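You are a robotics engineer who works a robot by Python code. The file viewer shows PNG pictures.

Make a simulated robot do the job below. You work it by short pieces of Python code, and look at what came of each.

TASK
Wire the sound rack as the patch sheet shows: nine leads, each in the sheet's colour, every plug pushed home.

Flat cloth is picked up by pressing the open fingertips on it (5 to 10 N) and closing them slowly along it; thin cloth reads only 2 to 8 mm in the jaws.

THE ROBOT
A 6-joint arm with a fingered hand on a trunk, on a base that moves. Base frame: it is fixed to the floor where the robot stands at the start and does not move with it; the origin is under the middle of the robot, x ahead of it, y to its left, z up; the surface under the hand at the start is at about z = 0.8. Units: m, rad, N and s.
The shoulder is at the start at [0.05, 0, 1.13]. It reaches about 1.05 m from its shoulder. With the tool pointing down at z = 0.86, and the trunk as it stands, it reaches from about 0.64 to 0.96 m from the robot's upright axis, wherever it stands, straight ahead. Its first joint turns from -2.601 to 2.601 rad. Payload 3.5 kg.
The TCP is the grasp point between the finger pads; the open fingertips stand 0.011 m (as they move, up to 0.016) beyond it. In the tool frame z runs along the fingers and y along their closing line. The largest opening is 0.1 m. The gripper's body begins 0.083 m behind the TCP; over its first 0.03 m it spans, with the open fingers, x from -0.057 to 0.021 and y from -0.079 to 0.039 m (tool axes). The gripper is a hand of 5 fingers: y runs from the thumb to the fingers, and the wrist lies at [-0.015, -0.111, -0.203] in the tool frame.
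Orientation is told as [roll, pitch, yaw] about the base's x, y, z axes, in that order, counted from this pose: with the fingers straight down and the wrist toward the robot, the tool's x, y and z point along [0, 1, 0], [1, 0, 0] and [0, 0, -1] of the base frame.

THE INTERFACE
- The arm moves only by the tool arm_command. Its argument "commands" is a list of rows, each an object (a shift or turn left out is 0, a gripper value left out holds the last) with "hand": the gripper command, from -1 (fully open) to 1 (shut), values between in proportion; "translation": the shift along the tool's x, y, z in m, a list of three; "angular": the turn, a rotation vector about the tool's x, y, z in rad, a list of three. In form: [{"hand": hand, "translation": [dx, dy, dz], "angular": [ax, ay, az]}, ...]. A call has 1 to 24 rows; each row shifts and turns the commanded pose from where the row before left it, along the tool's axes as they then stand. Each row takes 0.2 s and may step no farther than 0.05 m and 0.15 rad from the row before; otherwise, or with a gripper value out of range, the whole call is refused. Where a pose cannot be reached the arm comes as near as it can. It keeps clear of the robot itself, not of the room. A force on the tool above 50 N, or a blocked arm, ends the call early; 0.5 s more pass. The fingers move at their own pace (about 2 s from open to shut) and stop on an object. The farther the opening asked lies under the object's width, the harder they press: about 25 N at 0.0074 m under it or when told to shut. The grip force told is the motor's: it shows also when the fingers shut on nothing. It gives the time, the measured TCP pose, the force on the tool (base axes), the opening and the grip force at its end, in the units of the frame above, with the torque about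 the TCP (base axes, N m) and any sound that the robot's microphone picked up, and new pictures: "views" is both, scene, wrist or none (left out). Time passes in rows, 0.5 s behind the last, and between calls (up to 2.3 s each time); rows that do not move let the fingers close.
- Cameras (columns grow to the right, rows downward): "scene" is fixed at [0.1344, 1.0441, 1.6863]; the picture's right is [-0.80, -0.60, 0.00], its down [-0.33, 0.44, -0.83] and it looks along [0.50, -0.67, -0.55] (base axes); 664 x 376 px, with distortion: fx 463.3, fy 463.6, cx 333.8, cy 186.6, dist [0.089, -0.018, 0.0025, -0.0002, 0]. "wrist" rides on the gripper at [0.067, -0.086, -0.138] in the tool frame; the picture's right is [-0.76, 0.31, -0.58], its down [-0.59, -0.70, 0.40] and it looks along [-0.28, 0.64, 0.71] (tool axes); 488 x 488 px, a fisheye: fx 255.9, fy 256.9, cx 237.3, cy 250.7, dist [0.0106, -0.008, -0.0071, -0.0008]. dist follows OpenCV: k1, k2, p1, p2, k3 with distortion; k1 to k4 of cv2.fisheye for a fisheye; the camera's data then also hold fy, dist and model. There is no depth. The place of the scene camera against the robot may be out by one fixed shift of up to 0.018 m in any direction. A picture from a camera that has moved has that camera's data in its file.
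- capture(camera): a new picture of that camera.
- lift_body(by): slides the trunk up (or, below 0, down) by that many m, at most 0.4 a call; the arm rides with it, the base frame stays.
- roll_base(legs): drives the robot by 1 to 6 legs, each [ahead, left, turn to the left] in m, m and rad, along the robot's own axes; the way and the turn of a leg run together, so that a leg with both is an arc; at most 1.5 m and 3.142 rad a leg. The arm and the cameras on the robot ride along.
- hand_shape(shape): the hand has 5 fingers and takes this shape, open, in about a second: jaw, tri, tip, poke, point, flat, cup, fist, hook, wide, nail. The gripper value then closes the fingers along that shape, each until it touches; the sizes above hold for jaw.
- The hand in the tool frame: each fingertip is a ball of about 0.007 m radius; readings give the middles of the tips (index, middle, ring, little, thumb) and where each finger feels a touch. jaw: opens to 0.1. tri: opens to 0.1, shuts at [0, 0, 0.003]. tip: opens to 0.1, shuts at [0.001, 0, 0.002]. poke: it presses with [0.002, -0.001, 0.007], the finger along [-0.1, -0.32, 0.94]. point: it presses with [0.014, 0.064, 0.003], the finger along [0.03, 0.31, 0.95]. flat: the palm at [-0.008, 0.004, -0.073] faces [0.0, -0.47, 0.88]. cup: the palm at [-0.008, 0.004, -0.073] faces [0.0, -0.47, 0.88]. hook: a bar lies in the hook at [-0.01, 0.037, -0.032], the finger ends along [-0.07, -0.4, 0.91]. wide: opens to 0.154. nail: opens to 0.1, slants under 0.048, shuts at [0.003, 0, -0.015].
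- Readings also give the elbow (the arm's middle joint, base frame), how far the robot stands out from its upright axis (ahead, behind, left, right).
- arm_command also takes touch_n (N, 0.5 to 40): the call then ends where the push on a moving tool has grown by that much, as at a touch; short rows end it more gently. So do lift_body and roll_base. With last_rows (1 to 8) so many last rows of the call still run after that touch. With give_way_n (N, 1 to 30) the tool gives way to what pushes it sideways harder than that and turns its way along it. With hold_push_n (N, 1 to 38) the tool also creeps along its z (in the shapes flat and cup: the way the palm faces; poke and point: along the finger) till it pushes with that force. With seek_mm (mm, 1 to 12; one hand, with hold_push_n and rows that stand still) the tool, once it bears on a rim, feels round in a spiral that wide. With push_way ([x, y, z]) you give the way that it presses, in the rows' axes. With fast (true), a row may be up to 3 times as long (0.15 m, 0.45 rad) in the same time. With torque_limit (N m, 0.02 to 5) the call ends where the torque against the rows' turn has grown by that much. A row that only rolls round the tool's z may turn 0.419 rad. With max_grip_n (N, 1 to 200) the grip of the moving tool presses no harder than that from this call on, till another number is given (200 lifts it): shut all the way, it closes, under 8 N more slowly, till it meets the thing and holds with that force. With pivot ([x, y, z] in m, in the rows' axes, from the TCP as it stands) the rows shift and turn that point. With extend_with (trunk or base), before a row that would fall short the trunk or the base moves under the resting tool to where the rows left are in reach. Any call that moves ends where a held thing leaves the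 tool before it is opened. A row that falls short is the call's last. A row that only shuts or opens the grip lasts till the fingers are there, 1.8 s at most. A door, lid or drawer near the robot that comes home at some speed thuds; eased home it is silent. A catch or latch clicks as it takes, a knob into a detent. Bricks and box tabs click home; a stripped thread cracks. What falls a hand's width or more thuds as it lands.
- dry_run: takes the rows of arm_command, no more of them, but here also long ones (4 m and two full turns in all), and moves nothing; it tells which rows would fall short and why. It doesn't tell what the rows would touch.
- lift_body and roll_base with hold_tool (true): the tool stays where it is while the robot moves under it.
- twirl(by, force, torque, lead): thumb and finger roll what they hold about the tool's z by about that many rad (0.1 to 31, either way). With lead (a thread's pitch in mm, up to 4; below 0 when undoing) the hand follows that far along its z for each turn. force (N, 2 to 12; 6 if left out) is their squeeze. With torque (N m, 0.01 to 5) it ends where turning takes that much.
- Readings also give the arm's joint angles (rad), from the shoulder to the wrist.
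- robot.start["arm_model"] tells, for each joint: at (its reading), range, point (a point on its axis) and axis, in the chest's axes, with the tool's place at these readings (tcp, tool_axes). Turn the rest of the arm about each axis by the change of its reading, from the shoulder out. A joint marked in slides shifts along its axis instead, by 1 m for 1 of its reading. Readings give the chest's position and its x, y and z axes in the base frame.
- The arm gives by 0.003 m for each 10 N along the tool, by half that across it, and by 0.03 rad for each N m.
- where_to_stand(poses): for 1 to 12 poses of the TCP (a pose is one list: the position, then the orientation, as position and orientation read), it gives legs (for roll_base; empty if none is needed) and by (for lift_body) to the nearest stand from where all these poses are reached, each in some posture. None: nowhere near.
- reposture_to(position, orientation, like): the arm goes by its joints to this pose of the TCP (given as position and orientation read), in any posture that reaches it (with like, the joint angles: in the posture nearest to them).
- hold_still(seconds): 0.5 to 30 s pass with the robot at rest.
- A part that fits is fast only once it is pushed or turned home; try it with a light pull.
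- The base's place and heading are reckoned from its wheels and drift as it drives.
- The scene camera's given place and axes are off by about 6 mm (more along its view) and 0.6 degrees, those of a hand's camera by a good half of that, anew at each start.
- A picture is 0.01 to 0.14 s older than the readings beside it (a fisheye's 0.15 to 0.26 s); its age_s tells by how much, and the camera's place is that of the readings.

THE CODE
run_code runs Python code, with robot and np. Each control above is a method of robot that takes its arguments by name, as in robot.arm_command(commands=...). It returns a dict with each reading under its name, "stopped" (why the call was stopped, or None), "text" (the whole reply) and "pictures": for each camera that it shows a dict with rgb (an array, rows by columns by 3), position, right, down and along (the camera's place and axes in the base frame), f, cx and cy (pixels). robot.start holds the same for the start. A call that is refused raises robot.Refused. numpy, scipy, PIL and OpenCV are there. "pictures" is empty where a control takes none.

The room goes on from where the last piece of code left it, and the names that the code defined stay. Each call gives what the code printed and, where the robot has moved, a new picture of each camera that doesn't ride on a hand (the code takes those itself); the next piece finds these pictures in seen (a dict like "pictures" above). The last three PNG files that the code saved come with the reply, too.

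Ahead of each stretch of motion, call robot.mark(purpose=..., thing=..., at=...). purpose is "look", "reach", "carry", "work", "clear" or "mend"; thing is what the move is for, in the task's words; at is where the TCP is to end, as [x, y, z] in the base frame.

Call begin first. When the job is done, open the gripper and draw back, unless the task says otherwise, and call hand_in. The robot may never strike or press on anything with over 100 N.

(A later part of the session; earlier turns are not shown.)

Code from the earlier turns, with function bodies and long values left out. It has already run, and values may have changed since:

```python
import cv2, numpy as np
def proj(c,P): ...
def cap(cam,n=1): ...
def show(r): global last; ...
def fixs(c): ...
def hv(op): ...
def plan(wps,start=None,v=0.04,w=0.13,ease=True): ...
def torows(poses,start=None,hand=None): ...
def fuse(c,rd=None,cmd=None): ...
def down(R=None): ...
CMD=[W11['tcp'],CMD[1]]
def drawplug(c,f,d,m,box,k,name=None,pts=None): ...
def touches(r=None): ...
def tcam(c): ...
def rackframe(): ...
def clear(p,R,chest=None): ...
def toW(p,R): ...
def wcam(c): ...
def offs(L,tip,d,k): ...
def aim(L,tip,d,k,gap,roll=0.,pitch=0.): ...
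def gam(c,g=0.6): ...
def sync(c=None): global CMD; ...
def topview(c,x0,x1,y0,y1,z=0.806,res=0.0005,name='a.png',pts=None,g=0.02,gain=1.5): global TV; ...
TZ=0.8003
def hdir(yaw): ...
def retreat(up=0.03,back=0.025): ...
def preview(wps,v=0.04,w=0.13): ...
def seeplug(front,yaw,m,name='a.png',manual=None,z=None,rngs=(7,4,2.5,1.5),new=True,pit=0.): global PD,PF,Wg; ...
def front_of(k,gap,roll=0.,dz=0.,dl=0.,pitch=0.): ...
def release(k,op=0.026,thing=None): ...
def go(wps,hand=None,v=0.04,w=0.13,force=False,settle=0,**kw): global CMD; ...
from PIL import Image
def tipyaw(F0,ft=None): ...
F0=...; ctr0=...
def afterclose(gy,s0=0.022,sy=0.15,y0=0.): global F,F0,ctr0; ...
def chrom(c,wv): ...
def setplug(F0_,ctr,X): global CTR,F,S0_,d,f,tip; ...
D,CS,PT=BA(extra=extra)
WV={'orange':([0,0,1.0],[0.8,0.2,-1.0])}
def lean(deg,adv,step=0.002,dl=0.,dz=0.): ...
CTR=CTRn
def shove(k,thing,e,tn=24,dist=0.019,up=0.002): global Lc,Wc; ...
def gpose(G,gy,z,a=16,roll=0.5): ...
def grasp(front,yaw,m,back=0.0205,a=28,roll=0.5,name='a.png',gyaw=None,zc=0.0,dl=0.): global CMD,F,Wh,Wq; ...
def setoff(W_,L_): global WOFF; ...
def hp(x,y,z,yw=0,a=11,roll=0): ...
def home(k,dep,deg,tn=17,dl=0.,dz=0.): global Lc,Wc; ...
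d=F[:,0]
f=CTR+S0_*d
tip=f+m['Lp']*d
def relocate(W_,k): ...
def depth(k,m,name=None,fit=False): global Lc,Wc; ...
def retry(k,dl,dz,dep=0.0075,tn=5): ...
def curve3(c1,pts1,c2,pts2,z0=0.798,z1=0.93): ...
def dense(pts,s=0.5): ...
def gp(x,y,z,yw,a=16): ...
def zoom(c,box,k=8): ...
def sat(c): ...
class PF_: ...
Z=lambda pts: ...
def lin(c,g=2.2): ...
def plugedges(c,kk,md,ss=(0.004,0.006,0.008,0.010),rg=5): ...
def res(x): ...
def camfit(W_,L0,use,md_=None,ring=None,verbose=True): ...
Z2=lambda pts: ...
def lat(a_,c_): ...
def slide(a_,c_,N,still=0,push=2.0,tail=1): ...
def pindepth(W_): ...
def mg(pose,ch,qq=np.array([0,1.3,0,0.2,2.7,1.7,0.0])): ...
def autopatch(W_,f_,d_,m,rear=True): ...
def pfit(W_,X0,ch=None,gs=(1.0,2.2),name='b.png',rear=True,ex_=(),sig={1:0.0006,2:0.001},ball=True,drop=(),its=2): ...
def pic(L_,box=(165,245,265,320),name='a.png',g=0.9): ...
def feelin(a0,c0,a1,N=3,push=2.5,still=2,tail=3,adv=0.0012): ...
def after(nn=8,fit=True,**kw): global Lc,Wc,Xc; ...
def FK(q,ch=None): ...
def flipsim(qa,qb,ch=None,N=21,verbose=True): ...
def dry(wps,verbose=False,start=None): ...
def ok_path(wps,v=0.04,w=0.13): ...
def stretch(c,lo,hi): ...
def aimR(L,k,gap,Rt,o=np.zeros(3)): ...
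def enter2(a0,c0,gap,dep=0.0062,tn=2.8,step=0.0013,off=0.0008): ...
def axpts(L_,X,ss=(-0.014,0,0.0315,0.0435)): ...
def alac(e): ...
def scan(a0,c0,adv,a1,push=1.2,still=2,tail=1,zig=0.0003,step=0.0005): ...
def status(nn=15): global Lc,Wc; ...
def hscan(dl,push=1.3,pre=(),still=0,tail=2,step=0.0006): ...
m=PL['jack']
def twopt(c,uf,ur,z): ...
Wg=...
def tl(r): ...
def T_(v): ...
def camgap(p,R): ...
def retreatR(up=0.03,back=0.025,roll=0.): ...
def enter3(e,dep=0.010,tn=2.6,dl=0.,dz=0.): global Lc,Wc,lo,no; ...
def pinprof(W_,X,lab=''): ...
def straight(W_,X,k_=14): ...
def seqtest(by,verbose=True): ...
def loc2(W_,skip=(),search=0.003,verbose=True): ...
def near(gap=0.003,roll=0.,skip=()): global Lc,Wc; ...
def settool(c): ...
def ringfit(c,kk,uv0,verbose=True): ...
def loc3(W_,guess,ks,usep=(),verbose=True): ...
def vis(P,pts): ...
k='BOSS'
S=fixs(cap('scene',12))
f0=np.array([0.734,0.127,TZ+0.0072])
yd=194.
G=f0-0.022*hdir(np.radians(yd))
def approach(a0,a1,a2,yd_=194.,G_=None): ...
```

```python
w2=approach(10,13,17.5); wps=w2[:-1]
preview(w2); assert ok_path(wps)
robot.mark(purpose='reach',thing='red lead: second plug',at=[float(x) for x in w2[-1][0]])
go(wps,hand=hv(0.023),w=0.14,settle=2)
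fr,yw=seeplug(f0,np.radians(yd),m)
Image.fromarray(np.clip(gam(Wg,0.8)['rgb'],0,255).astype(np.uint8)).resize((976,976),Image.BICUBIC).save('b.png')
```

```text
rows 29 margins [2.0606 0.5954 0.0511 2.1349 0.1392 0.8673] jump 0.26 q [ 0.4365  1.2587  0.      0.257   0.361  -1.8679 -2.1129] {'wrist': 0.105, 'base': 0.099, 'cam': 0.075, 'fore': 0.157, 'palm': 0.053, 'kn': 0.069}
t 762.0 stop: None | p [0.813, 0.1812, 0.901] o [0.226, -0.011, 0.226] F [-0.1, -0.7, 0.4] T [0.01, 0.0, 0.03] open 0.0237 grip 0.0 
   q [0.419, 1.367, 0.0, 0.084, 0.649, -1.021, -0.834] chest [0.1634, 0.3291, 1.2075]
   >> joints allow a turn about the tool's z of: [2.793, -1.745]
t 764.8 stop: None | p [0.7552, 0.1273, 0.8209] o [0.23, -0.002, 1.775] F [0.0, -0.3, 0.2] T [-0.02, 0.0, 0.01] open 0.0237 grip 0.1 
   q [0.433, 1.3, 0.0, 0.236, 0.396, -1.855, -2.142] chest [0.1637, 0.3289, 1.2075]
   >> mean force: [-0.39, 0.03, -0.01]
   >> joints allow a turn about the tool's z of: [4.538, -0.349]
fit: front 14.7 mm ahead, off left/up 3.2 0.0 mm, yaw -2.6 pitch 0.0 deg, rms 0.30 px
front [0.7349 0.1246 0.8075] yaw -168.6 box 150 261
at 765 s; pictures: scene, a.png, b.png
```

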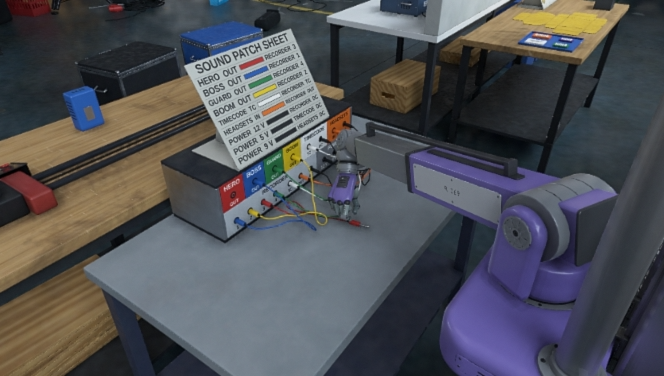

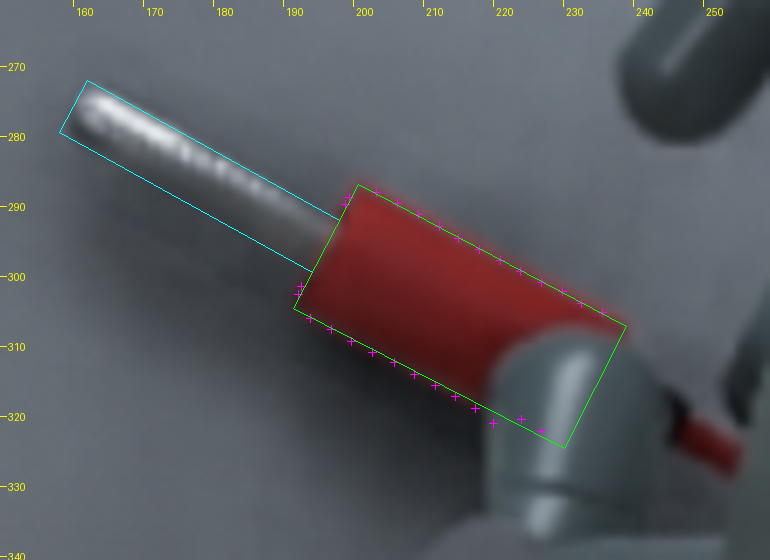

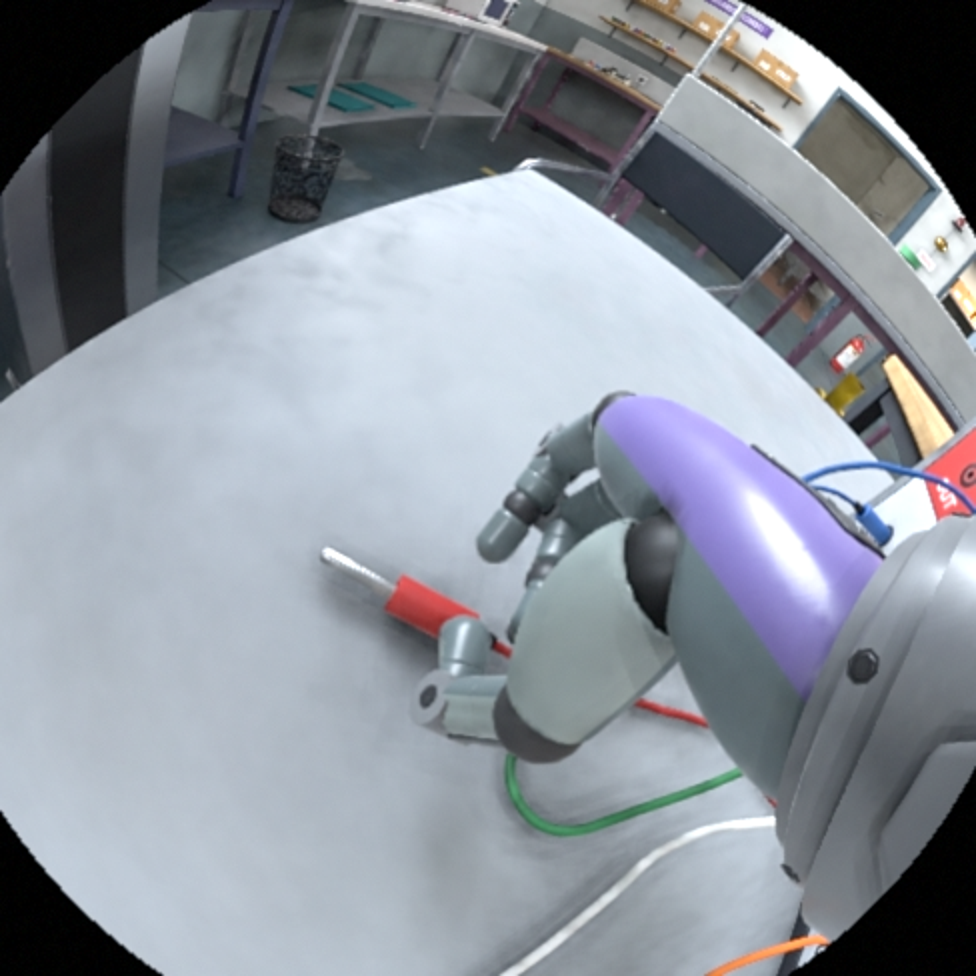

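```python
gy=yw-np.radians(2.0); Gp=fr-0.0225*hdir(yw)-0.0004*hdir(yw+np.pi/2)
wps=[gpose(Gp-0.002*hdir(gy),gy,TZ+0.0078+0.016,a=14.5,roll=0.5),gpose(Gp,gy,TZ+0.0078,a=17.5,roll=0.5)]
deep=wps+[(wps[-1][0]-[0,0,0.002],wps[-1][1])]
assert ok_path(deep,v=0.005)
go(wps,v=0.005,max_grip_n=5,touch_n=4,settle=1)
early=last['stopped'] and last['position'][2]>wps[-1][0][2]+0.003; print('early',early)
if not early:
    nr=2 if last['contact_force'][2]>1.5 else 4
    show(robot.arm_command(commands=[{}]*nr+[{'hand':1.0},{'hand':1.0}],max_grip_n=5,hold_push_n=3,push_way=down()))
    t=touches(); ok=t[0] is not None and t[4] is not None and last['opening']>0.003; print(ok)
    if ok:
        show(robot.arm_command(commands=[{'hand':1.0},{}],max_grip_n=11,hold_push_n=3,push_way=down()))
        Wq=sync(fuse(cap('wrist',12))); afterclose(gy,y0=np.radians(2))
        X0=np.array([0.022,0.0,0.0,np.radians(2.0),0.]); rs=[]
        for ch in WV['red']: rs+=pfit(Wq,X0,ch=ch,name=None,sig={1:0.001,2:0.0003,4:0.004})
        Xq=np.median(rs,0); setplug(F0,ctr0,Xq); drawplug(gam(tcam(Wq)),f,d,m,(150,240,280,335),7,'a.png')
```

```text
t 766.6 stop: None | p [0.755, 0.1238, 0.7944] o [0.298, 0.011, 1.731] F [-0.6, 0.5, 1.8] T [0.01, 0.01, -0.02] open 0.0234 grip 0.1 
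   q [0.429, 1.264, 0.0, 0.255, 0.379, -1.847, -2.079] chest [0.1635, 0.329, 1.2076]
   >> touch: [[-0.0017, 0.0167, -0.0072], -, -, -, -]
   >> joints allow a turn about the tool's z of: [4.363, -0.349]
early None
t 768.2 stop: None | p [0.754, 0.1247, 0.7921] o [0.298, 0.013, 1.731] F [-0.2, 0.2, 0.5] T [0.03, 0.02, 0.0] open 0.0106 grip 5.2 
   q [0.429, 1.262, 0.0, 0.253, 0.379, -1.843, -2.079] chest [0.1636, 0.3289, 1.2075]
   >> mean force: [-0.29, 0.04, 1.62]
   >> touch: [[0.0028, 0.0068, -0.0139], -, -, -, [0.0036, -0.0082, -0.0144]]
   >> joints allow a turn about the tool's z of: [4.363, -0.349]
True
t 769.0 stop: None | p [0.7542, 0.1242, 0.7922] o [0.298, 0.013, 1.731] F [1.2, -0.1, 2.5] T [0.02, -0.01, -0.05] open 0.0084 grip 11.1 
   q [0.431, 1.262, 0.0, 0.255, 0.377, -1.843, -2.08] chest [0.1636, 0.3289, 1.2076]
   >> mean force: [0.42, -0.01, 1.78]
   >> touch: [[0.0043, 0.0074, -0.0149], -, -, -, [0.0032, -0.0083, -0.014]]
   >> joints allow a turn about the tool's z of: [4.363, -0.349]
pinch height over axis mm [1.3 0.3]
fit: front 21.6 mm ahead, off left/up 0.2 0.1 mm, yaw 3.7 pitch 0.0 deg, rms 0.15 px
ctr0 [ 0.0039 -0.0012 -0.0143] yaw in hand 5.7, tip line 3.0
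s 21.5 left -0.1 up -0.1 yaw 5.7±0.4 pitch -0.1±0.2 r 7.20 L 31.70 sg 1.01 sh 0.30 Lp 29.50 rp 3.00 rms 2.38
    g 1.0 tip left 5.0 up -0.2
s 21.7 left -0.4 up -0.5 yaw 5.5±0.3 pitch -0.0±0.2 r 7.20 L 31.70 sg 1.02 sh 0.30 Lp 29.50 rp 3.00 rms 1.08
    g 2.2 tip left 4.5 up -0.5
s 21.8 left -0.0 up -0.3 yaw 4.2±0.3 pitch -0.2±0.2 r 7.20 L 31.70 sg 1.47 sh 0.30 Lp 29.50 rp 3.00 rms 1.37
    g 1.0 tip left 3.8 up -0.5
s 22.0 left -0.2 up -0.7 yaw 2.8±0.3 pitch -0.6±0.2 r 7.20 L 31.70 sg 1.37 sh 0.30 Lp 29.50 rp 3.00 rms 2.04
    g 2.2 tip left 2.4 up -1.3
at 769 s; pictures: scene, a.png
```

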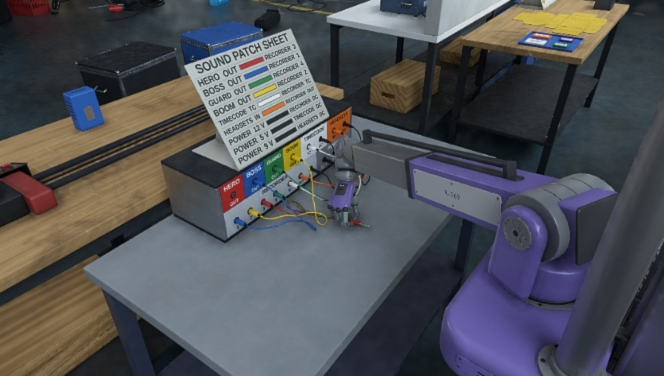

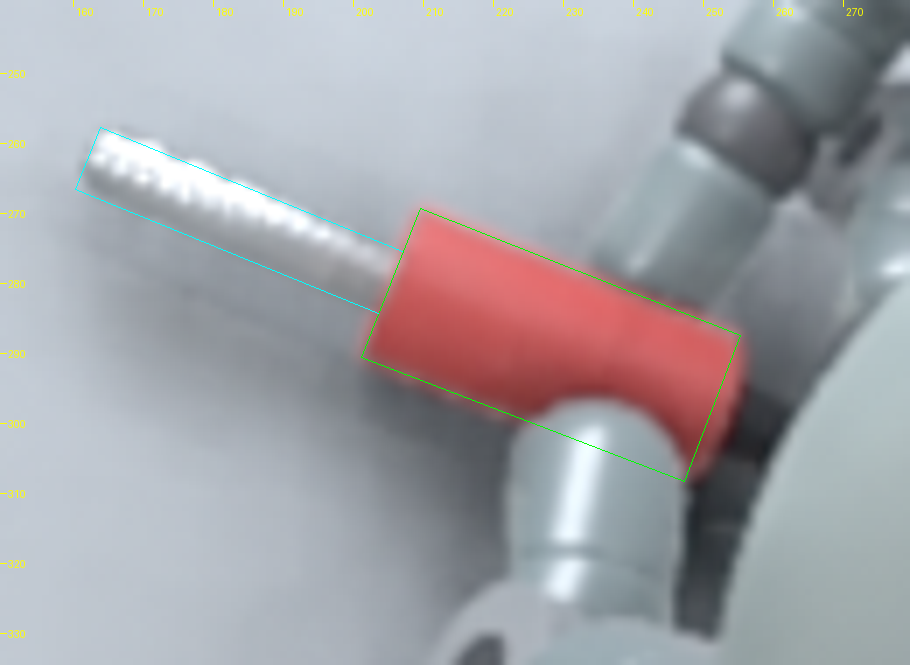

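```python
k='HERO'; RO=0.
Xq=np.array([0.0217,-0.0001,0.0,np.radians(4.3),0.]); setplug(F0,ctr0,Xq)
P1=front_of(k,0.011,dz=0.002)
wps=[hp(0.752,0.133,0.836,186,12.5),hp(0.745,0.175,0.853,160,10),hp(0.785,0.275,0.885,112,13),hp(0.865,0.355,0.928,52,16),front_of(k,0.033,dz=0.002),P1]
preview(wps); print(ok_path(wps))
print({a:round(b*1e3,1) for a,b in clear(*toW(*front_of(k,-m['Lp']-0.004))).items()})
```

```text
rows 28 margins [2.0891 0.6154 0.0316 2.1514 0.1864 0.9271] jump 0.29 q [-0.2181  1.4334  0.      0.1942 -0.7106 -1.398   2.0531] {'wrist': 0.139, 'base': 0.098, 'cam': 0.091, 'fore': 0.184, 'palm': 0.062, 'kn': 0.09}
True
{'wrist': np.float64(111.0), 'base': np.float64(63.5), 'cam': np.float64(84.3), 'fore': np.float64(147.5), 'palm': np.float64(18.2), 'kn': np.float64(45.1)}
at 769 s; pictures: scene
```

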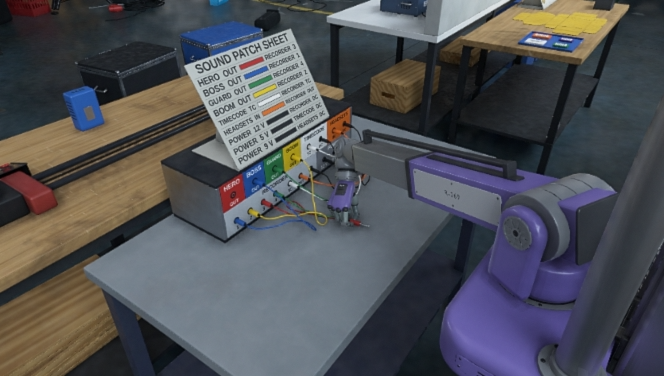

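```python
robot.mark(purpose='carry',thing='red lead: second plug to HERO OUT',at=[float(x) for x in P1[0]])
go(wps,v=0.034,w=0.13,settle=2)
Wl=fuse(cap('wrist',20),cmd=CMD[0]); L=loc2(Wl,search=0.007); n,l=rackframe()
e=offs(L,tip,d,k); pic(L,box=(135,225,275,330))
Image.fromarray(np.clip(gam(Wl,0.8)['rgb'],0,255).astype(np.uint8)).resize((976,976),Image.BICUBIC).save('b.png')
```

```text
t 772.7 stop: None | p [0.8263, 0.3101, 0.8908] o [0.254, -0.002, -0.143] F [0.6, -0.6, -0.8] T [0.01, 0.02, 0.0] open 0.0082 grip 10.9 
   q [0.124, 1.33, 0.0, 0.033, 0.316, -0.691, -0.084] chest [0.1634, 0.3295, 1.2075]
   >> touch: [[0.0032, 0.007, -0.0149], -, -, -, [0.0043, -0.0078, -0.014]]
   >> joints allow a turn about the tool's z of: [2.793, -2.793]
t 775.8 stop: None | p [0.9342, 0.3585, 0.9243] o [0.293, -0.001, -1.622] F [-0.1, -0.2, 0.1] T [0.03, -0.02, 0.03] open 0.0081 grip 10.7 
   q [-0.23, 1.433, 0.0, 0.195, -0.707, -1.401, 2.051] chest [0.1631, 0.3304, 1.2076]
   >> mean force: [0.39, -0.13, -0.54]
   >> touch: [[0.0037, 0.0075, -0.0147], -, -, -, [0.0046, -0.0078, -0.0124]]
   >> joints allow a turn about the tool's z of: [1.222, -1.396]
locate ['HERO'] shift mm [ 0.1 -0.3  0. ] rot deg [-0. -0. -0.] max res px 0.0
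pin vs HERO: gap 9.8 left -0.9 up 0.7 mm; axis yaw -0.1 pitch -0.4 deg
at 776 s; pictures: scene, a.png, b.png
```

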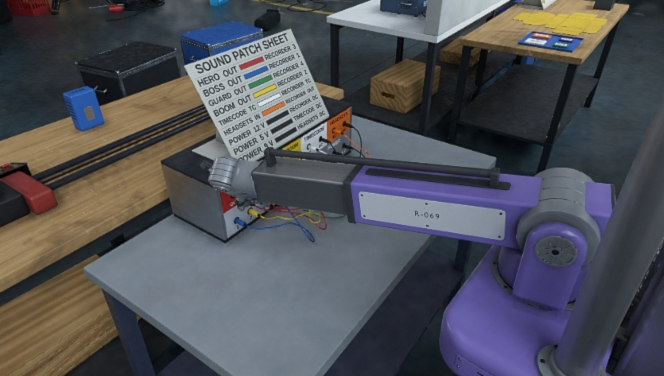

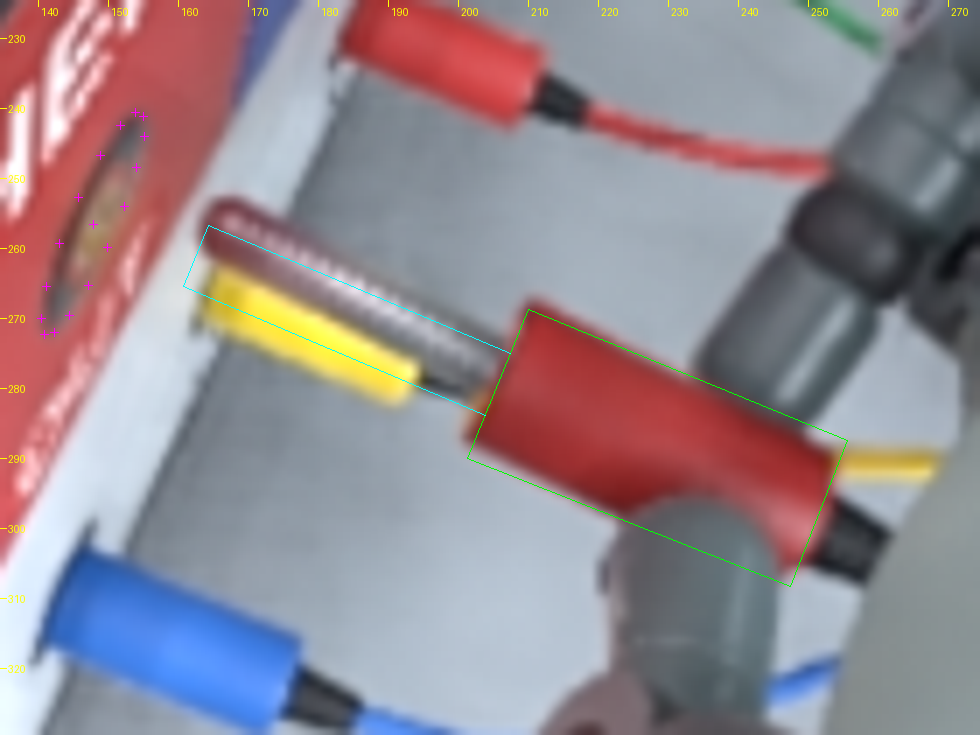

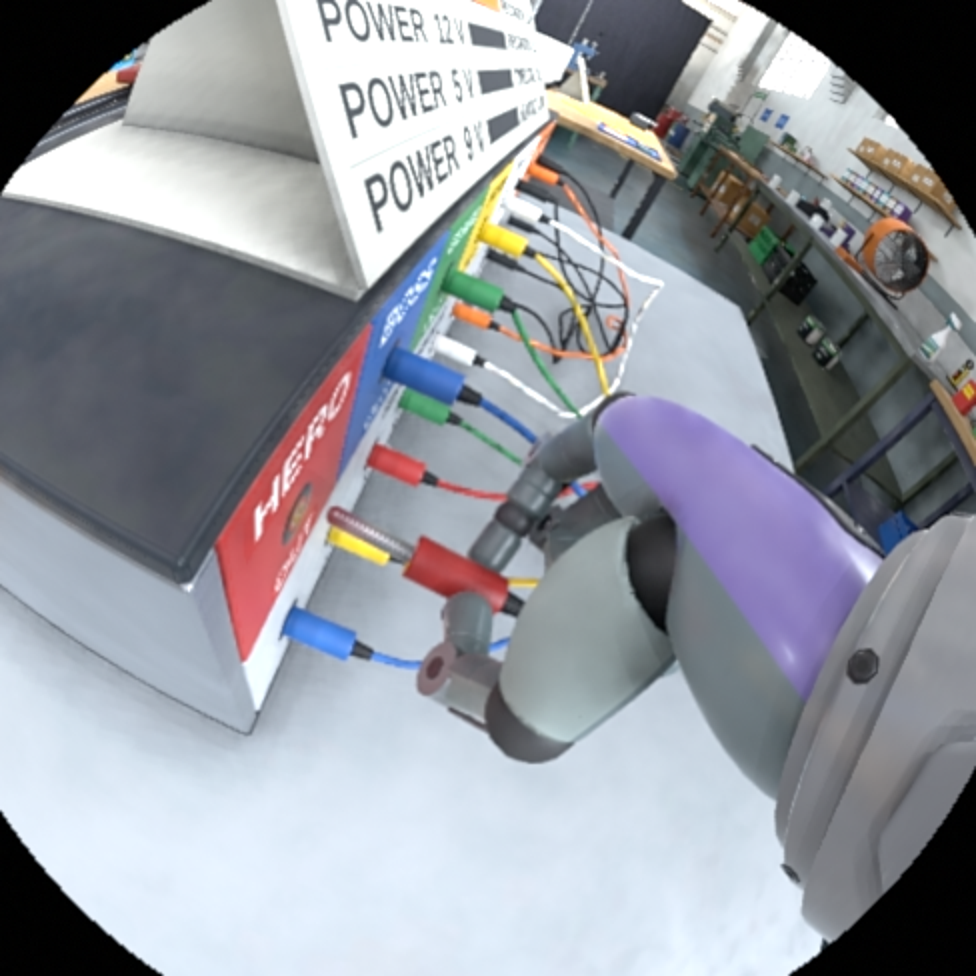

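```python
X0=np.array([0.022,-0.0001,-0.0004,np.radians(2.0),np.radians(3.0)]); res_=[]
exq=[[(190,272),(204,276),(203,286),(197,291),(190,286)],[(252,286),(275,286),(275,295),(252,295)]]
for ch in ([0,0.5,0.5],[0,0,1.0],[1,-1.0,0],None):
    print('ch',ch); res_+=pfit(Wl,X0,ch=ch,name='b.png' if ch==[0,0,1.0] else None,sig={1:0.0007,2:0.001},ex_=exq)
print('tip line',np.degrees(tipyaw(F0)),last['fingertips'])
useH=[('R1',0,'jack'),('R1',1,'jack'),('R3',0,'jack'),('R3',1,'jack'),('BOSS',0,'jack'),('BOSS',1,'jack'),('GUARD',0,'jack'),('GUARD',1,'jack'),('R4',1,'jack'),('R2',1,'jack')]
L2=camfit(Wl,L,useH)
Xm=np.median(res_,0); setplug(F0,ctr0,Xm); offs(L,tip,d,k); offs(L2,tip,d,k); pic(L,box=(150,245,270,320),g=0.8)
Image.fromarray(np.vstack([straight(Wq,Xq,10),straight(Wl,Xm,10)])).save('c.png')
```

```text
ch [0, 0.5, 0.5]
s 22.6 left -0.2 up -1.4 yaw -0.6±0.3 pitch 0.9±0.5 r 7.20 L 31.70 sg 0.98 sh 0.30 Lp 29.50 rp 3.00 rms 3.50
    g 1.0 tip left -0.7 up -0.5
s 22.6 left 0.7 up -0.1 yaw 1.6±0.5 pitch 5.3±0.7 r 7.20 L 31.70 sg 0.89 sh 0.30 Lp 29.50 rp 3.00 rms 3.13
    g 2.2 tip left 2.1 up 4.7
ch [0, 0, 1.0]
s 22.6 left -0.2 up -1.4 yaw -0.6±0.3 pitch 0.9±0.5 r 7.20 L 31.70 sg 0.99 sh 0.30 Lp 29.50 rp 3.00 rms 3.54
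    g 1.0 tip left -0.8 up -0.7
s 22.6 left 0.7 up -0.0 yaw 2.9±0.4 pitch 7.2±0.6 r 7.20 L 31.70 sg 0.92 sh 0.30 Lp 29.50 rp 3.00 rms 3.28
    g 2.2 tip left 3.3 up 6.5
ch [1, -1.0, 0]
s 22.3 left 0.4 up -0.6 yaw -1.6±0.5 pitch -0.4±0.8 r 7.20 L 31.70 sg 1.55 sh 0.30 Lp 29.50 rp 3.00 rms 1.27
    g 1.0 tip left -1.0 up -1.0
s 23.0 left -0.2 up -1.5 yaw 2.2±1.1 pitch 8.6±1.9 r 7.20 L 31.70 sg 1.01 sh 0.30 Lp 29.50 rp 3.00 rms 2.59
    g 2.2 tip left 1.8 up 6.4
ch None
s 22.6 left -0.2 up -1.3 yaw -0.2±0.4 pitch 1.4±0.5 r 7.20 L 31.70 sg 0.94 sh 0.30 Lp 29.50 rp 3.00 rms 3.38
    g 1.0 tip left -0.4 up -0.0
s 22.8 left 0.7 up 0.0 yaw -1.3±0.5 pitch 0.1±0.7 r 7.20 L 31.70 sg 0.88 sh 0.30 Lp 29.50 rp 3.00 rms 2.62
    g 2.2 tip left -0.5 up 0.1
tip line 2.55349835725937 [[0.0041, 0.0111, -0.0145], [-0.0076, -0.0153, -0.0488], [-0.0234, -0.0194, -0.0553], [-0.0323, -0.0164, -0.0627], [0.0037, -0.0123, -0.0167]]
camfit left 0.1 up 0.1 mm roll 1.1 mrad [ 0.11 -0.01  0.38 -0.32 -0.15 -0.04 -0.07 -0.32  4.75  1.79]
pin vs HERO: gap 9.1 left -4.9 up 0.8 mm; axis yaw -4.7 pitch 0.9 deg
pin vs HERO: gap 9.1 left -4.7 up 0.8 mm; axis yaw -4.7 pitch 0.9 deg
 tip [162.5 261.1] front [205.6 279.4] rear [251.5 297.9] len 46.85 49.48
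 tip [164.  255.6] front [205.  277.2] rear [249.2 299.3] len 46.29 49.44
at 776 s; pictures: b.png, a.png, c.png
```

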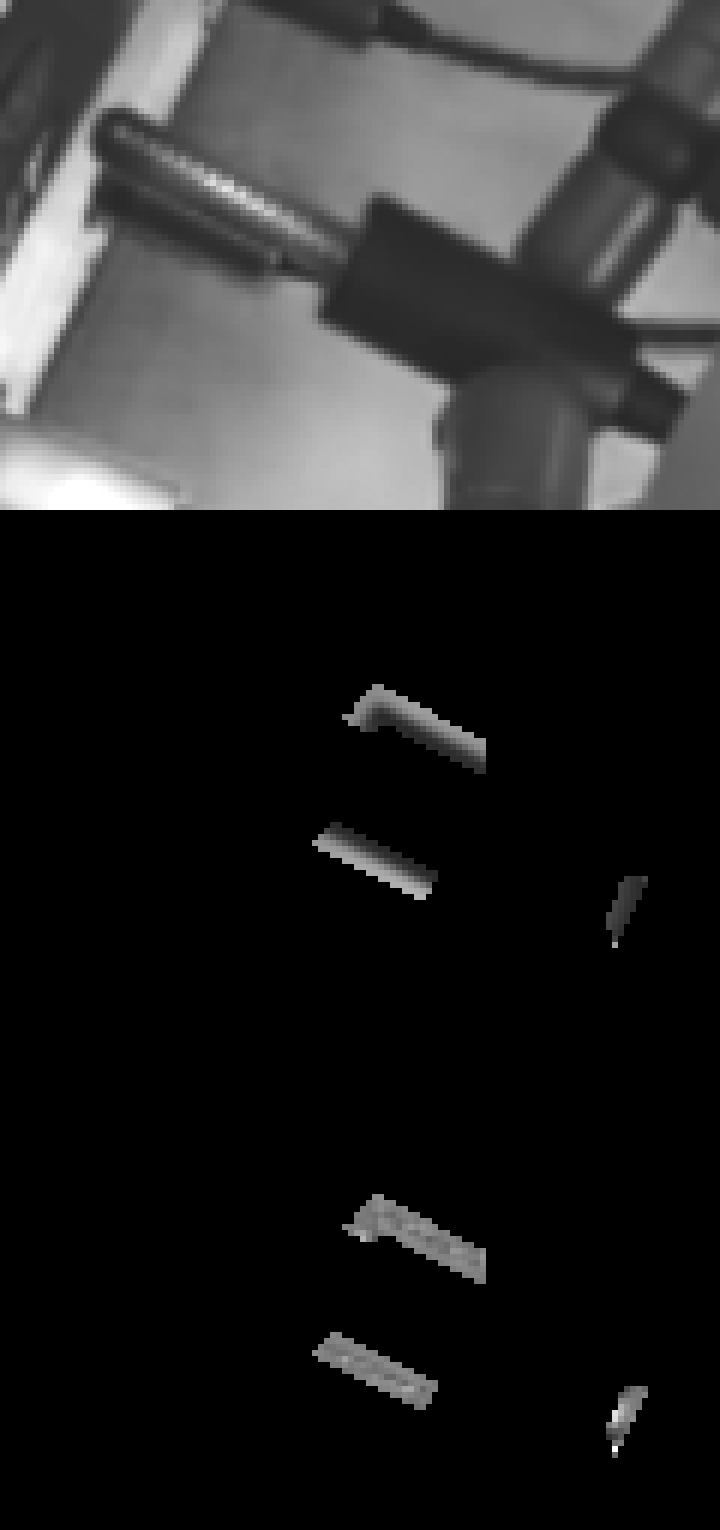

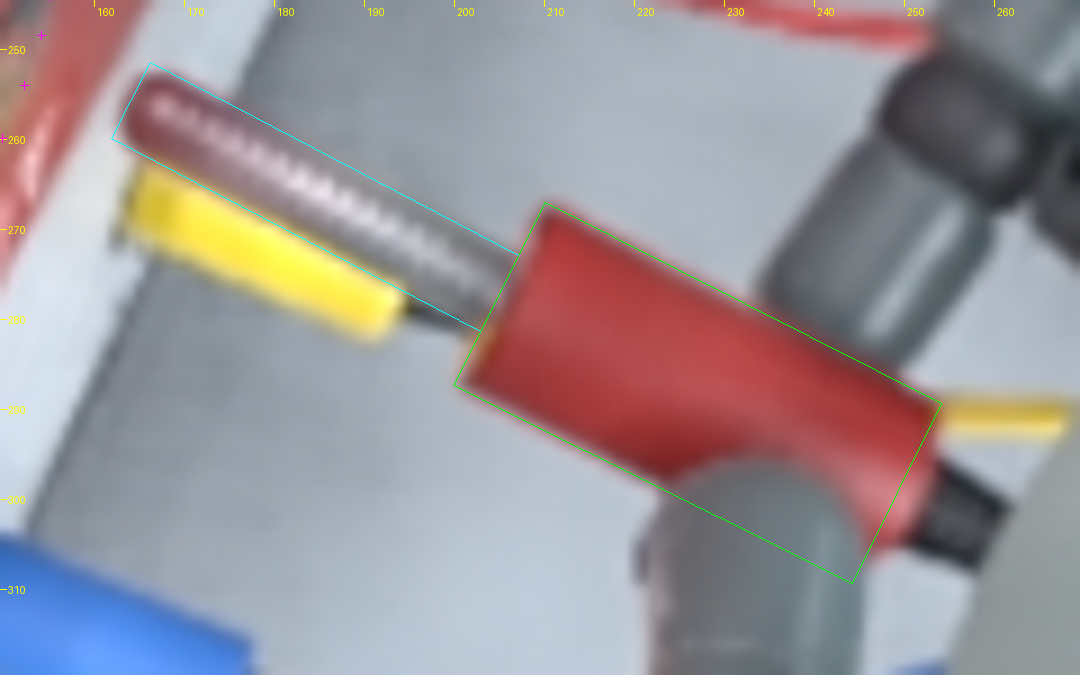

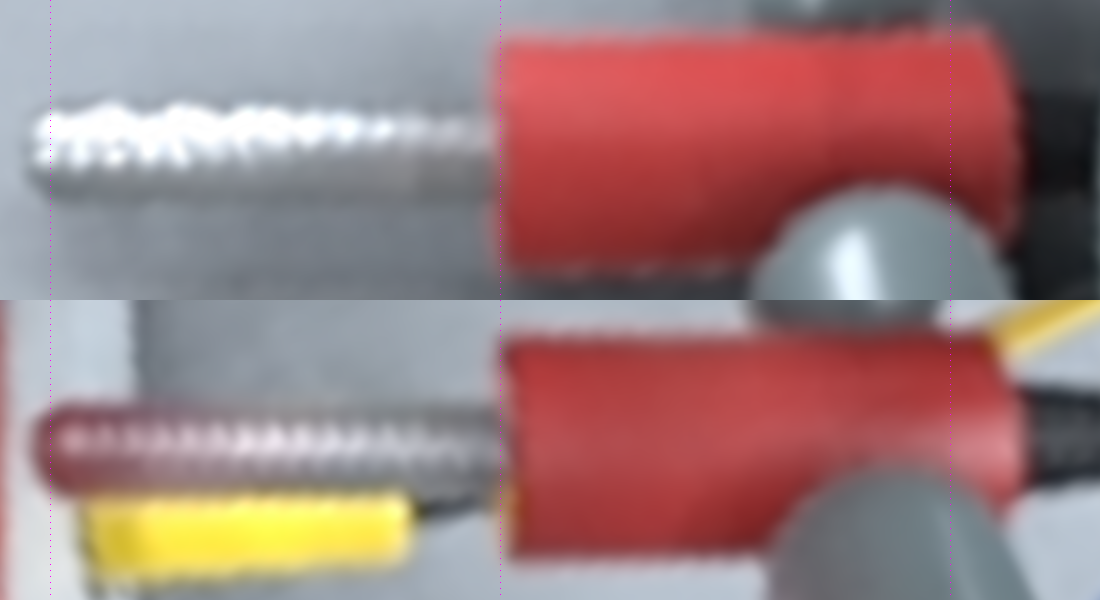

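```python
X=np.array([0.0224,0.00025,-0.0007,np.radians(2.5),np.radians(5.85)]); setplug(F0,ctr0,X); offs(L,tip,d,k)
robot.mark(purpose='work',thing='red lead: plug into HERO OUT',at=[float(x) for x in aim(L,tip,d,k,-m['Lp'])[0]])
a1=aim(L,tip,d,k,0.004,0.,np.radians(2.0)); ps=plan([a1],v=0.004,w=0.04,ease=False)
show(robot.arm_command(commands=torows(ps+[ps[-1]]*2))); sync()
Wc=fuse(cap('wrist',20),cmd=CMD[0]); c0=settool(wcam(Wc)); e=offs(c0,tip,d,k); pic(c0,box=(140,235,265,315),g=0.8)
Image.fromarray(np.vstack([straight(Wl,X,10),straight(Wc,X,10)])).save('c.png'); print(proj(c0,[PT[k]]))
```

```text
pin vs HERO: gap 9.4 left -2.1 up 5.3 mm; axis yaw -1.8 pitch 5.5 deg
t 776.9 stop: None | p [0.9387, 0.3597, 0.9218] o [0.236, 0.007, -1.589] F [-0.1, 0.7, -0.6] T [0.0, -0.01, 0.0] open 0.0081 grip 11.3 
   q [-0.222, 1.438, 0.0, 0.206, -0.684, -1.421, 1.979] chest [0.1631, 0.3304, 1.2076]
   >> mean force: [0.15, -0.45, -0.41]
   >> touch: [[0.0036, 0.0084, -0.0141], -, -, -, [0.0049, -0.0067, -0.0129]]
   >> joints allow a turn about the tool's z of: [1.222, -4.538]
pin vs HERO: gap 3.9 left 0.8 up -0.3 mm; axis yaw 0.0 pitch 2.2 deg
 tip [163.3 255.4] front [205.5 277.4] rear [249.3 299.3] len 47.56 48.97
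 tip [163.3 255.4] front [205.5 277.4] rear [249.3 299.3] len 47.56 48.97
[[158.4023 251.2414]]
at 777 s; pictures: scene, a.png, c.png
```

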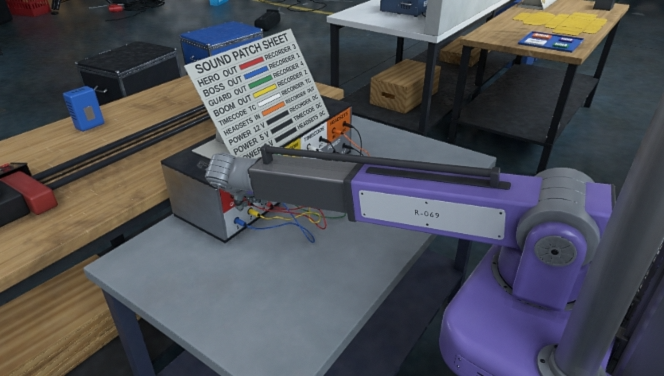

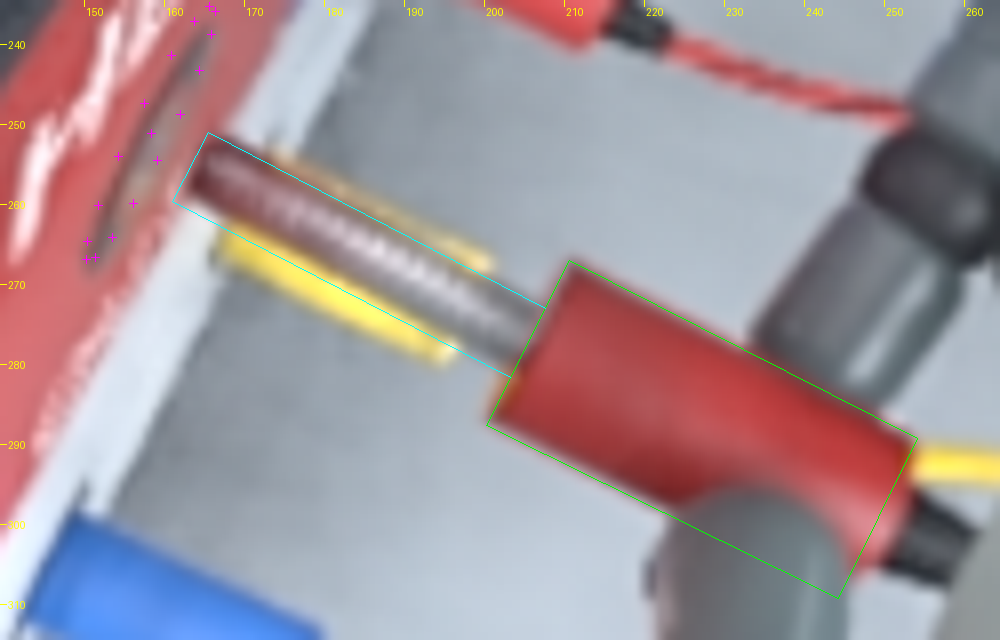

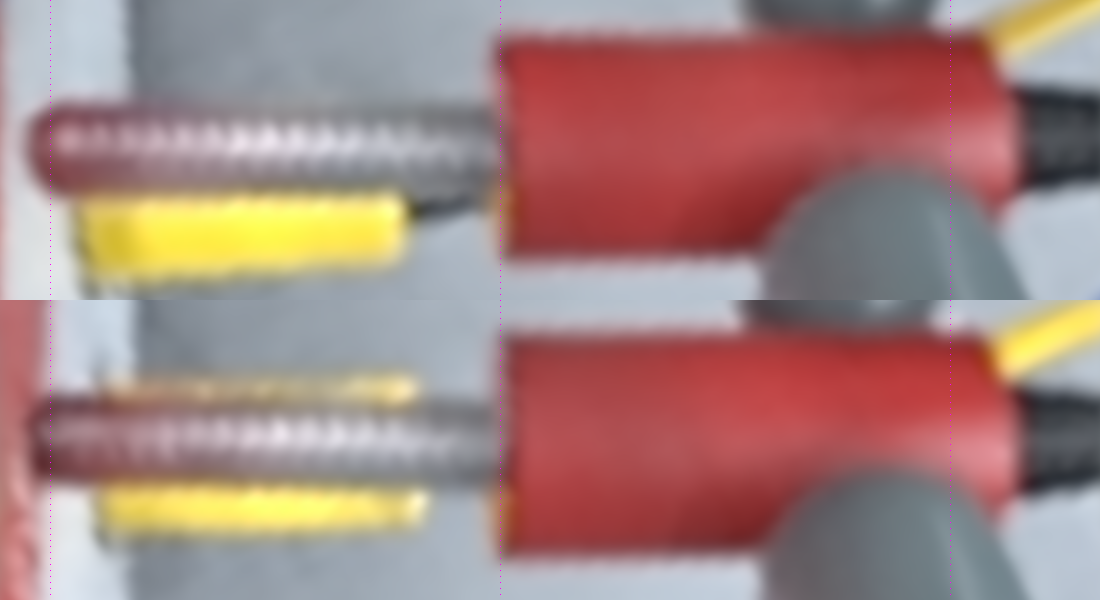

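```python
useH=[('R1',0,'jack'),('R1',1,'jack'),('R3',0,'jack'),('R3',1,'jack'),('BOSS',0,'jack'),('BOSS',1,'jack'),('GUARD',0,'jack'),('GUARD',1,'jack')]
Lc=loc3(Wc,{'HERO':(158.2,253.4)},[],useH); offs(Lc,tip,d,k)
L2=camfit(Wc,c0,useH); offs(L2,tip,d,k)
for ch in ([0,0.5,0.5],None): pfit(Wc,X,ch=ch,name=None,sig={1:0.0007,2:0.001},ex_=exq)
X2_=np.array([0.0224,0.00025,-0.0007,np.radians(2.4),np.radians(6.6)]); setplug(F0,ctr0,X2_); e=offs(Lc,tip,d,k)
pic(Lc,box=(140,232,230,297),g=0.8)
```

```text
HERO [158.06 253.1 ] r 10.9 score 0.18
rings: shift [ 0.4 -1.2  0.1] rot [-0.01 -0.    0.  ] [ 0.   -0.01]
+plugs: shift [ 0.4 -1.1  0.1] rot [-0.03 -0.    0.  ] [0.12 0.29 0.45 0.51 0.09 0.07 0.07 0.08]
pin vs HERO: gap 3.5 left -0.4 up -0.2 mm; axis yaw 0.0 pitch 2.3 deg
camfit left -1.2 up 0.1 mm roll -0.4 mrad [ 0.03  0.05  0.33  0.33 -0.11 -0.12 -0.05 -0.05]
pin vs HERO: gap 3.9 left -0.4 up -0.2 mm; axis yaw 0.0 pitch 2.2 deg
s 22.4 left -0.1 up -1.1 yaw -1.4±0.3 pitch 0.2±0.6 r 7.20 L 31.70 sg 1.00 sh 0.30 Lp 29.50 rp 3.00 rms 3.37
    g 1.0 tip left -1.4 up -0.9
s 22.4 left 0.2 up -0.7 yaw 2.0±0.5 pitch 6.3±0.8 r 7.20 L 31.70 sg 0.93 sh 0.30 Lp 29.50 rp 3.00 rms 2.86
    g 2.2 tip left 2.0 up 5.1
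s 22.3 left -0.1 up -1.0 yaw -1.7±0.3 pitch -0.2±0.5 r 7.20 L 31.70 sg 0.94 sh 0.30 Lp 29.50 rp 3.00 rms 3.06
    g 1.0 tip left -1.6 up -1.2
s 22.4 left 0.1 up -0.9 yaw 1.4±0.3 pitch 5.2±0.5 r 7.20 L 31.70 sg 0.88 sh 0.30 Lp 29.50 rp 3.00 rms 2.97
    g 2.2 tip left 1.4 up 3.9
pin vs HERO: gap 3.6 left -0.5 up 0.5 mm; axis yaw -0.1 pitch 3.0 deg
at 777 s; pictures: b.png, a.png
```

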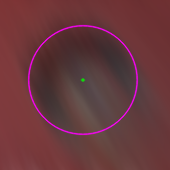

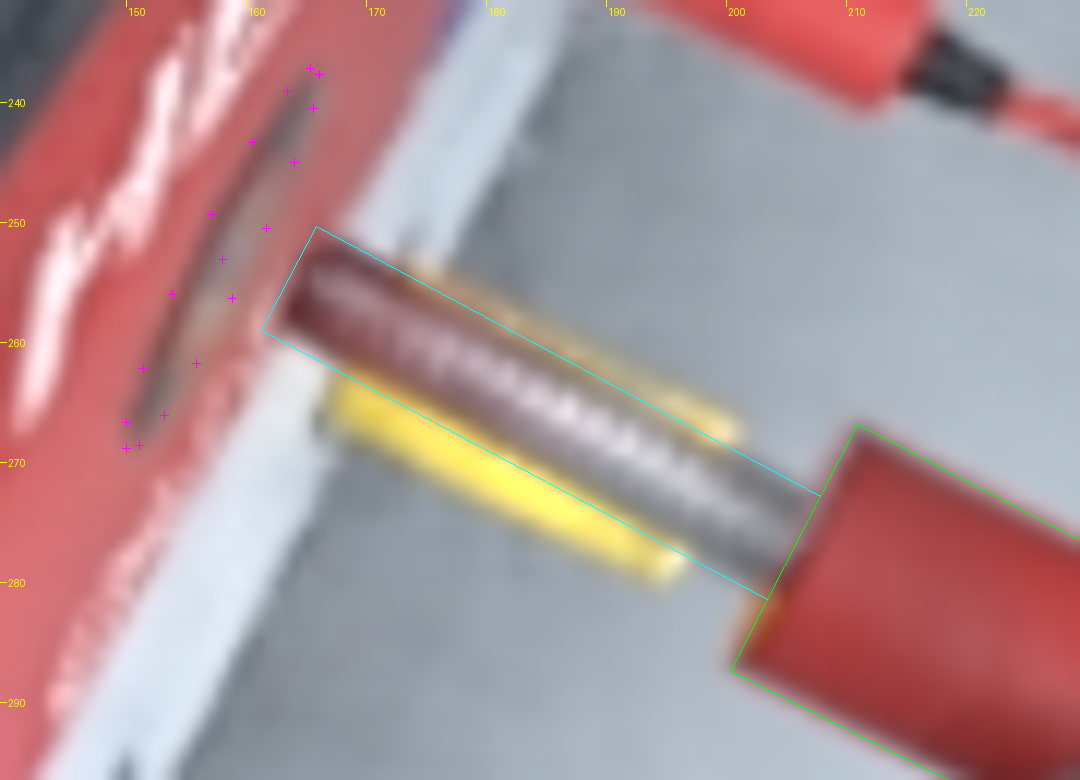

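```python
L=Lc; Wl=Wc
e=enter3(e,tn=2.4,dl=0.0001,dz=0.0002)
Image.fromarray(zoom(gam(Wc,0.8),(145,228,205,288),16)).save('b.png')
```

```text
t 780.4 stop: stopped in row 13: the force on the tool changed by as much as was asked; the commanded pose now lies on the row's line, as far along as the tool got | p [0.9508, 0.359, 0.9223] o [0.237, 0.007, -1.589] F [-1.1, 0.8, 0.3] T [0.0, 0.0, 0.03] open 0.0079 grip 10.8 
   q [-0.22, 1.44, 0.0, 0.218, -0.684, -1.419, 1.977] chest [0.163, 0.3304, 1.2076]
   >> touch: [[0.0024, 0.0072, -0.0137], -, -, -, [0.0036, -0.0061, -0.0137]]
   >> joints allow a turn about the tool's z of: [1.222, -4.538]
   >> stopped in row 13: the force on the tool changed by as much as was asked; the commanded pose now lies on the row's line, as far along as the tool got
no sockets
pin vs HERO: gap -9.1 left -1.3 up -0.4 mm; axis yaw -0.1 pitch 3.1 deg
at 780 s; pictures: scene, a.png, b.png
```

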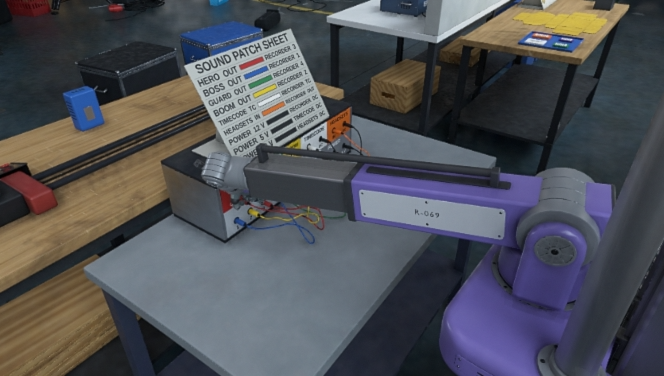

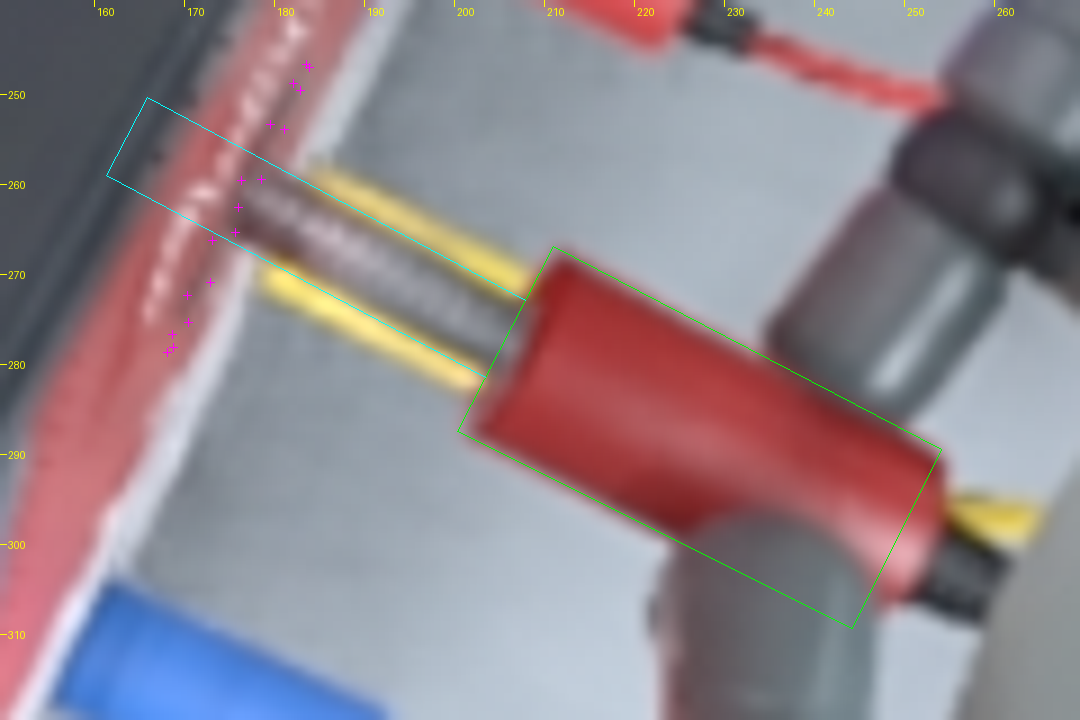

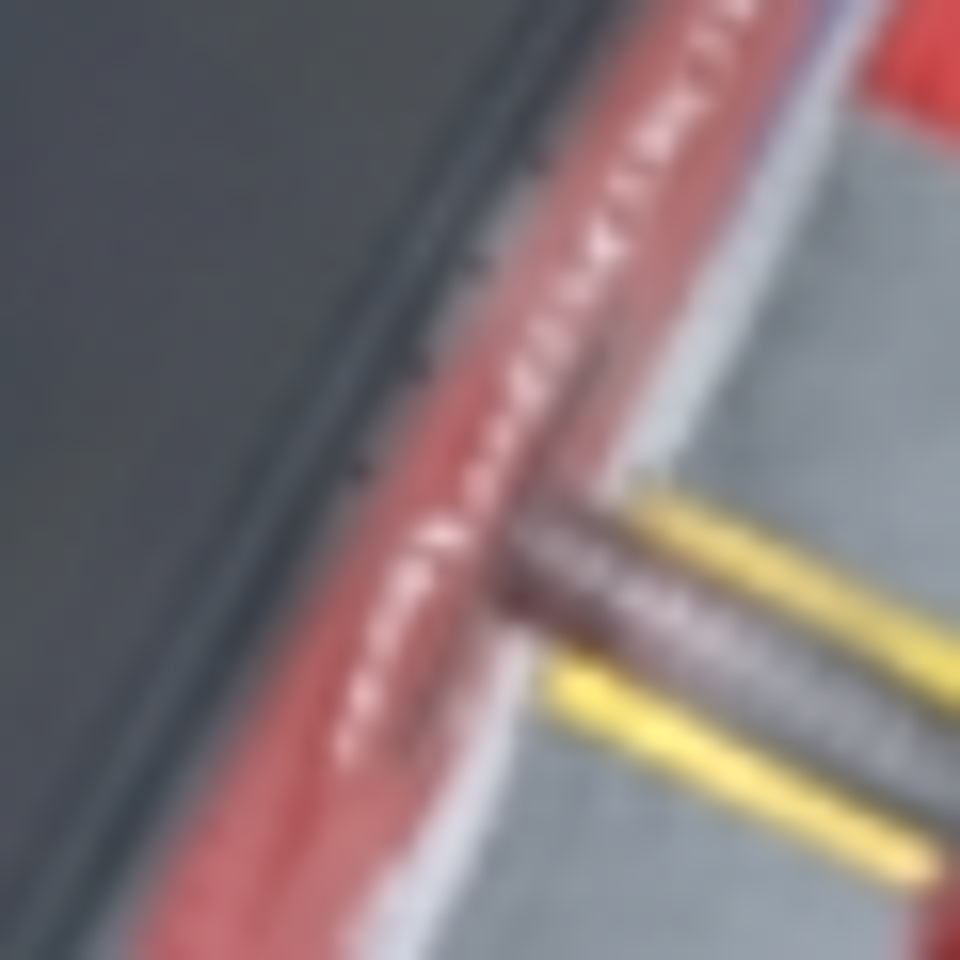

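```python
dep=0.008
pc=Lc['tcp']+Lc['R']@CTR-PT[k]; print('pinch vs axis',(np.array([-pc@n,pc@l,pc[2]])*1e3).round(1))
ps=lean(6,m['Lp']-dep+0.004); print({a:round(b*1e3,1) for a,b in clear(*toW(*ps[-1])).items()})
ok=home(k,dep,6,tn=18,dl=0.0007,dz=0.003); print(ok)
```

```text
pinch vs axis [42.7 -1.2 -3.1]
{'wrist': np.float64(112.0), 'base': np.float64(65.2), 'cam': np.float64(83.4), 'fore': np.float64(153.1), 'palm': np.float64(20.5), 'kn': np.float64(45.7)}
t 784.2 stop: None | p [0.9818, 0.3615, 0.9258] o [0.341, 0.009, -1.591] F [-10.9, -0.4, 4.1] T [0.01, -0.12, 0.04] open 0.0086 grip 10.7 
   q [-0.218, 1.438, 0.0, 0.23, -0.716, -1.342, 2.047] chest [0.1639, 0.3297, 1.2075]
   >> touch: [[0.0027, 0.0089, -0.0138], -, -, -, [0.0037, -0.0066, -0.0132]]
   >> joints allow a turn about the tool's z of: [1.222, -1.396]
no sockets
False
at 784 s; pictures: scene, a.png
```

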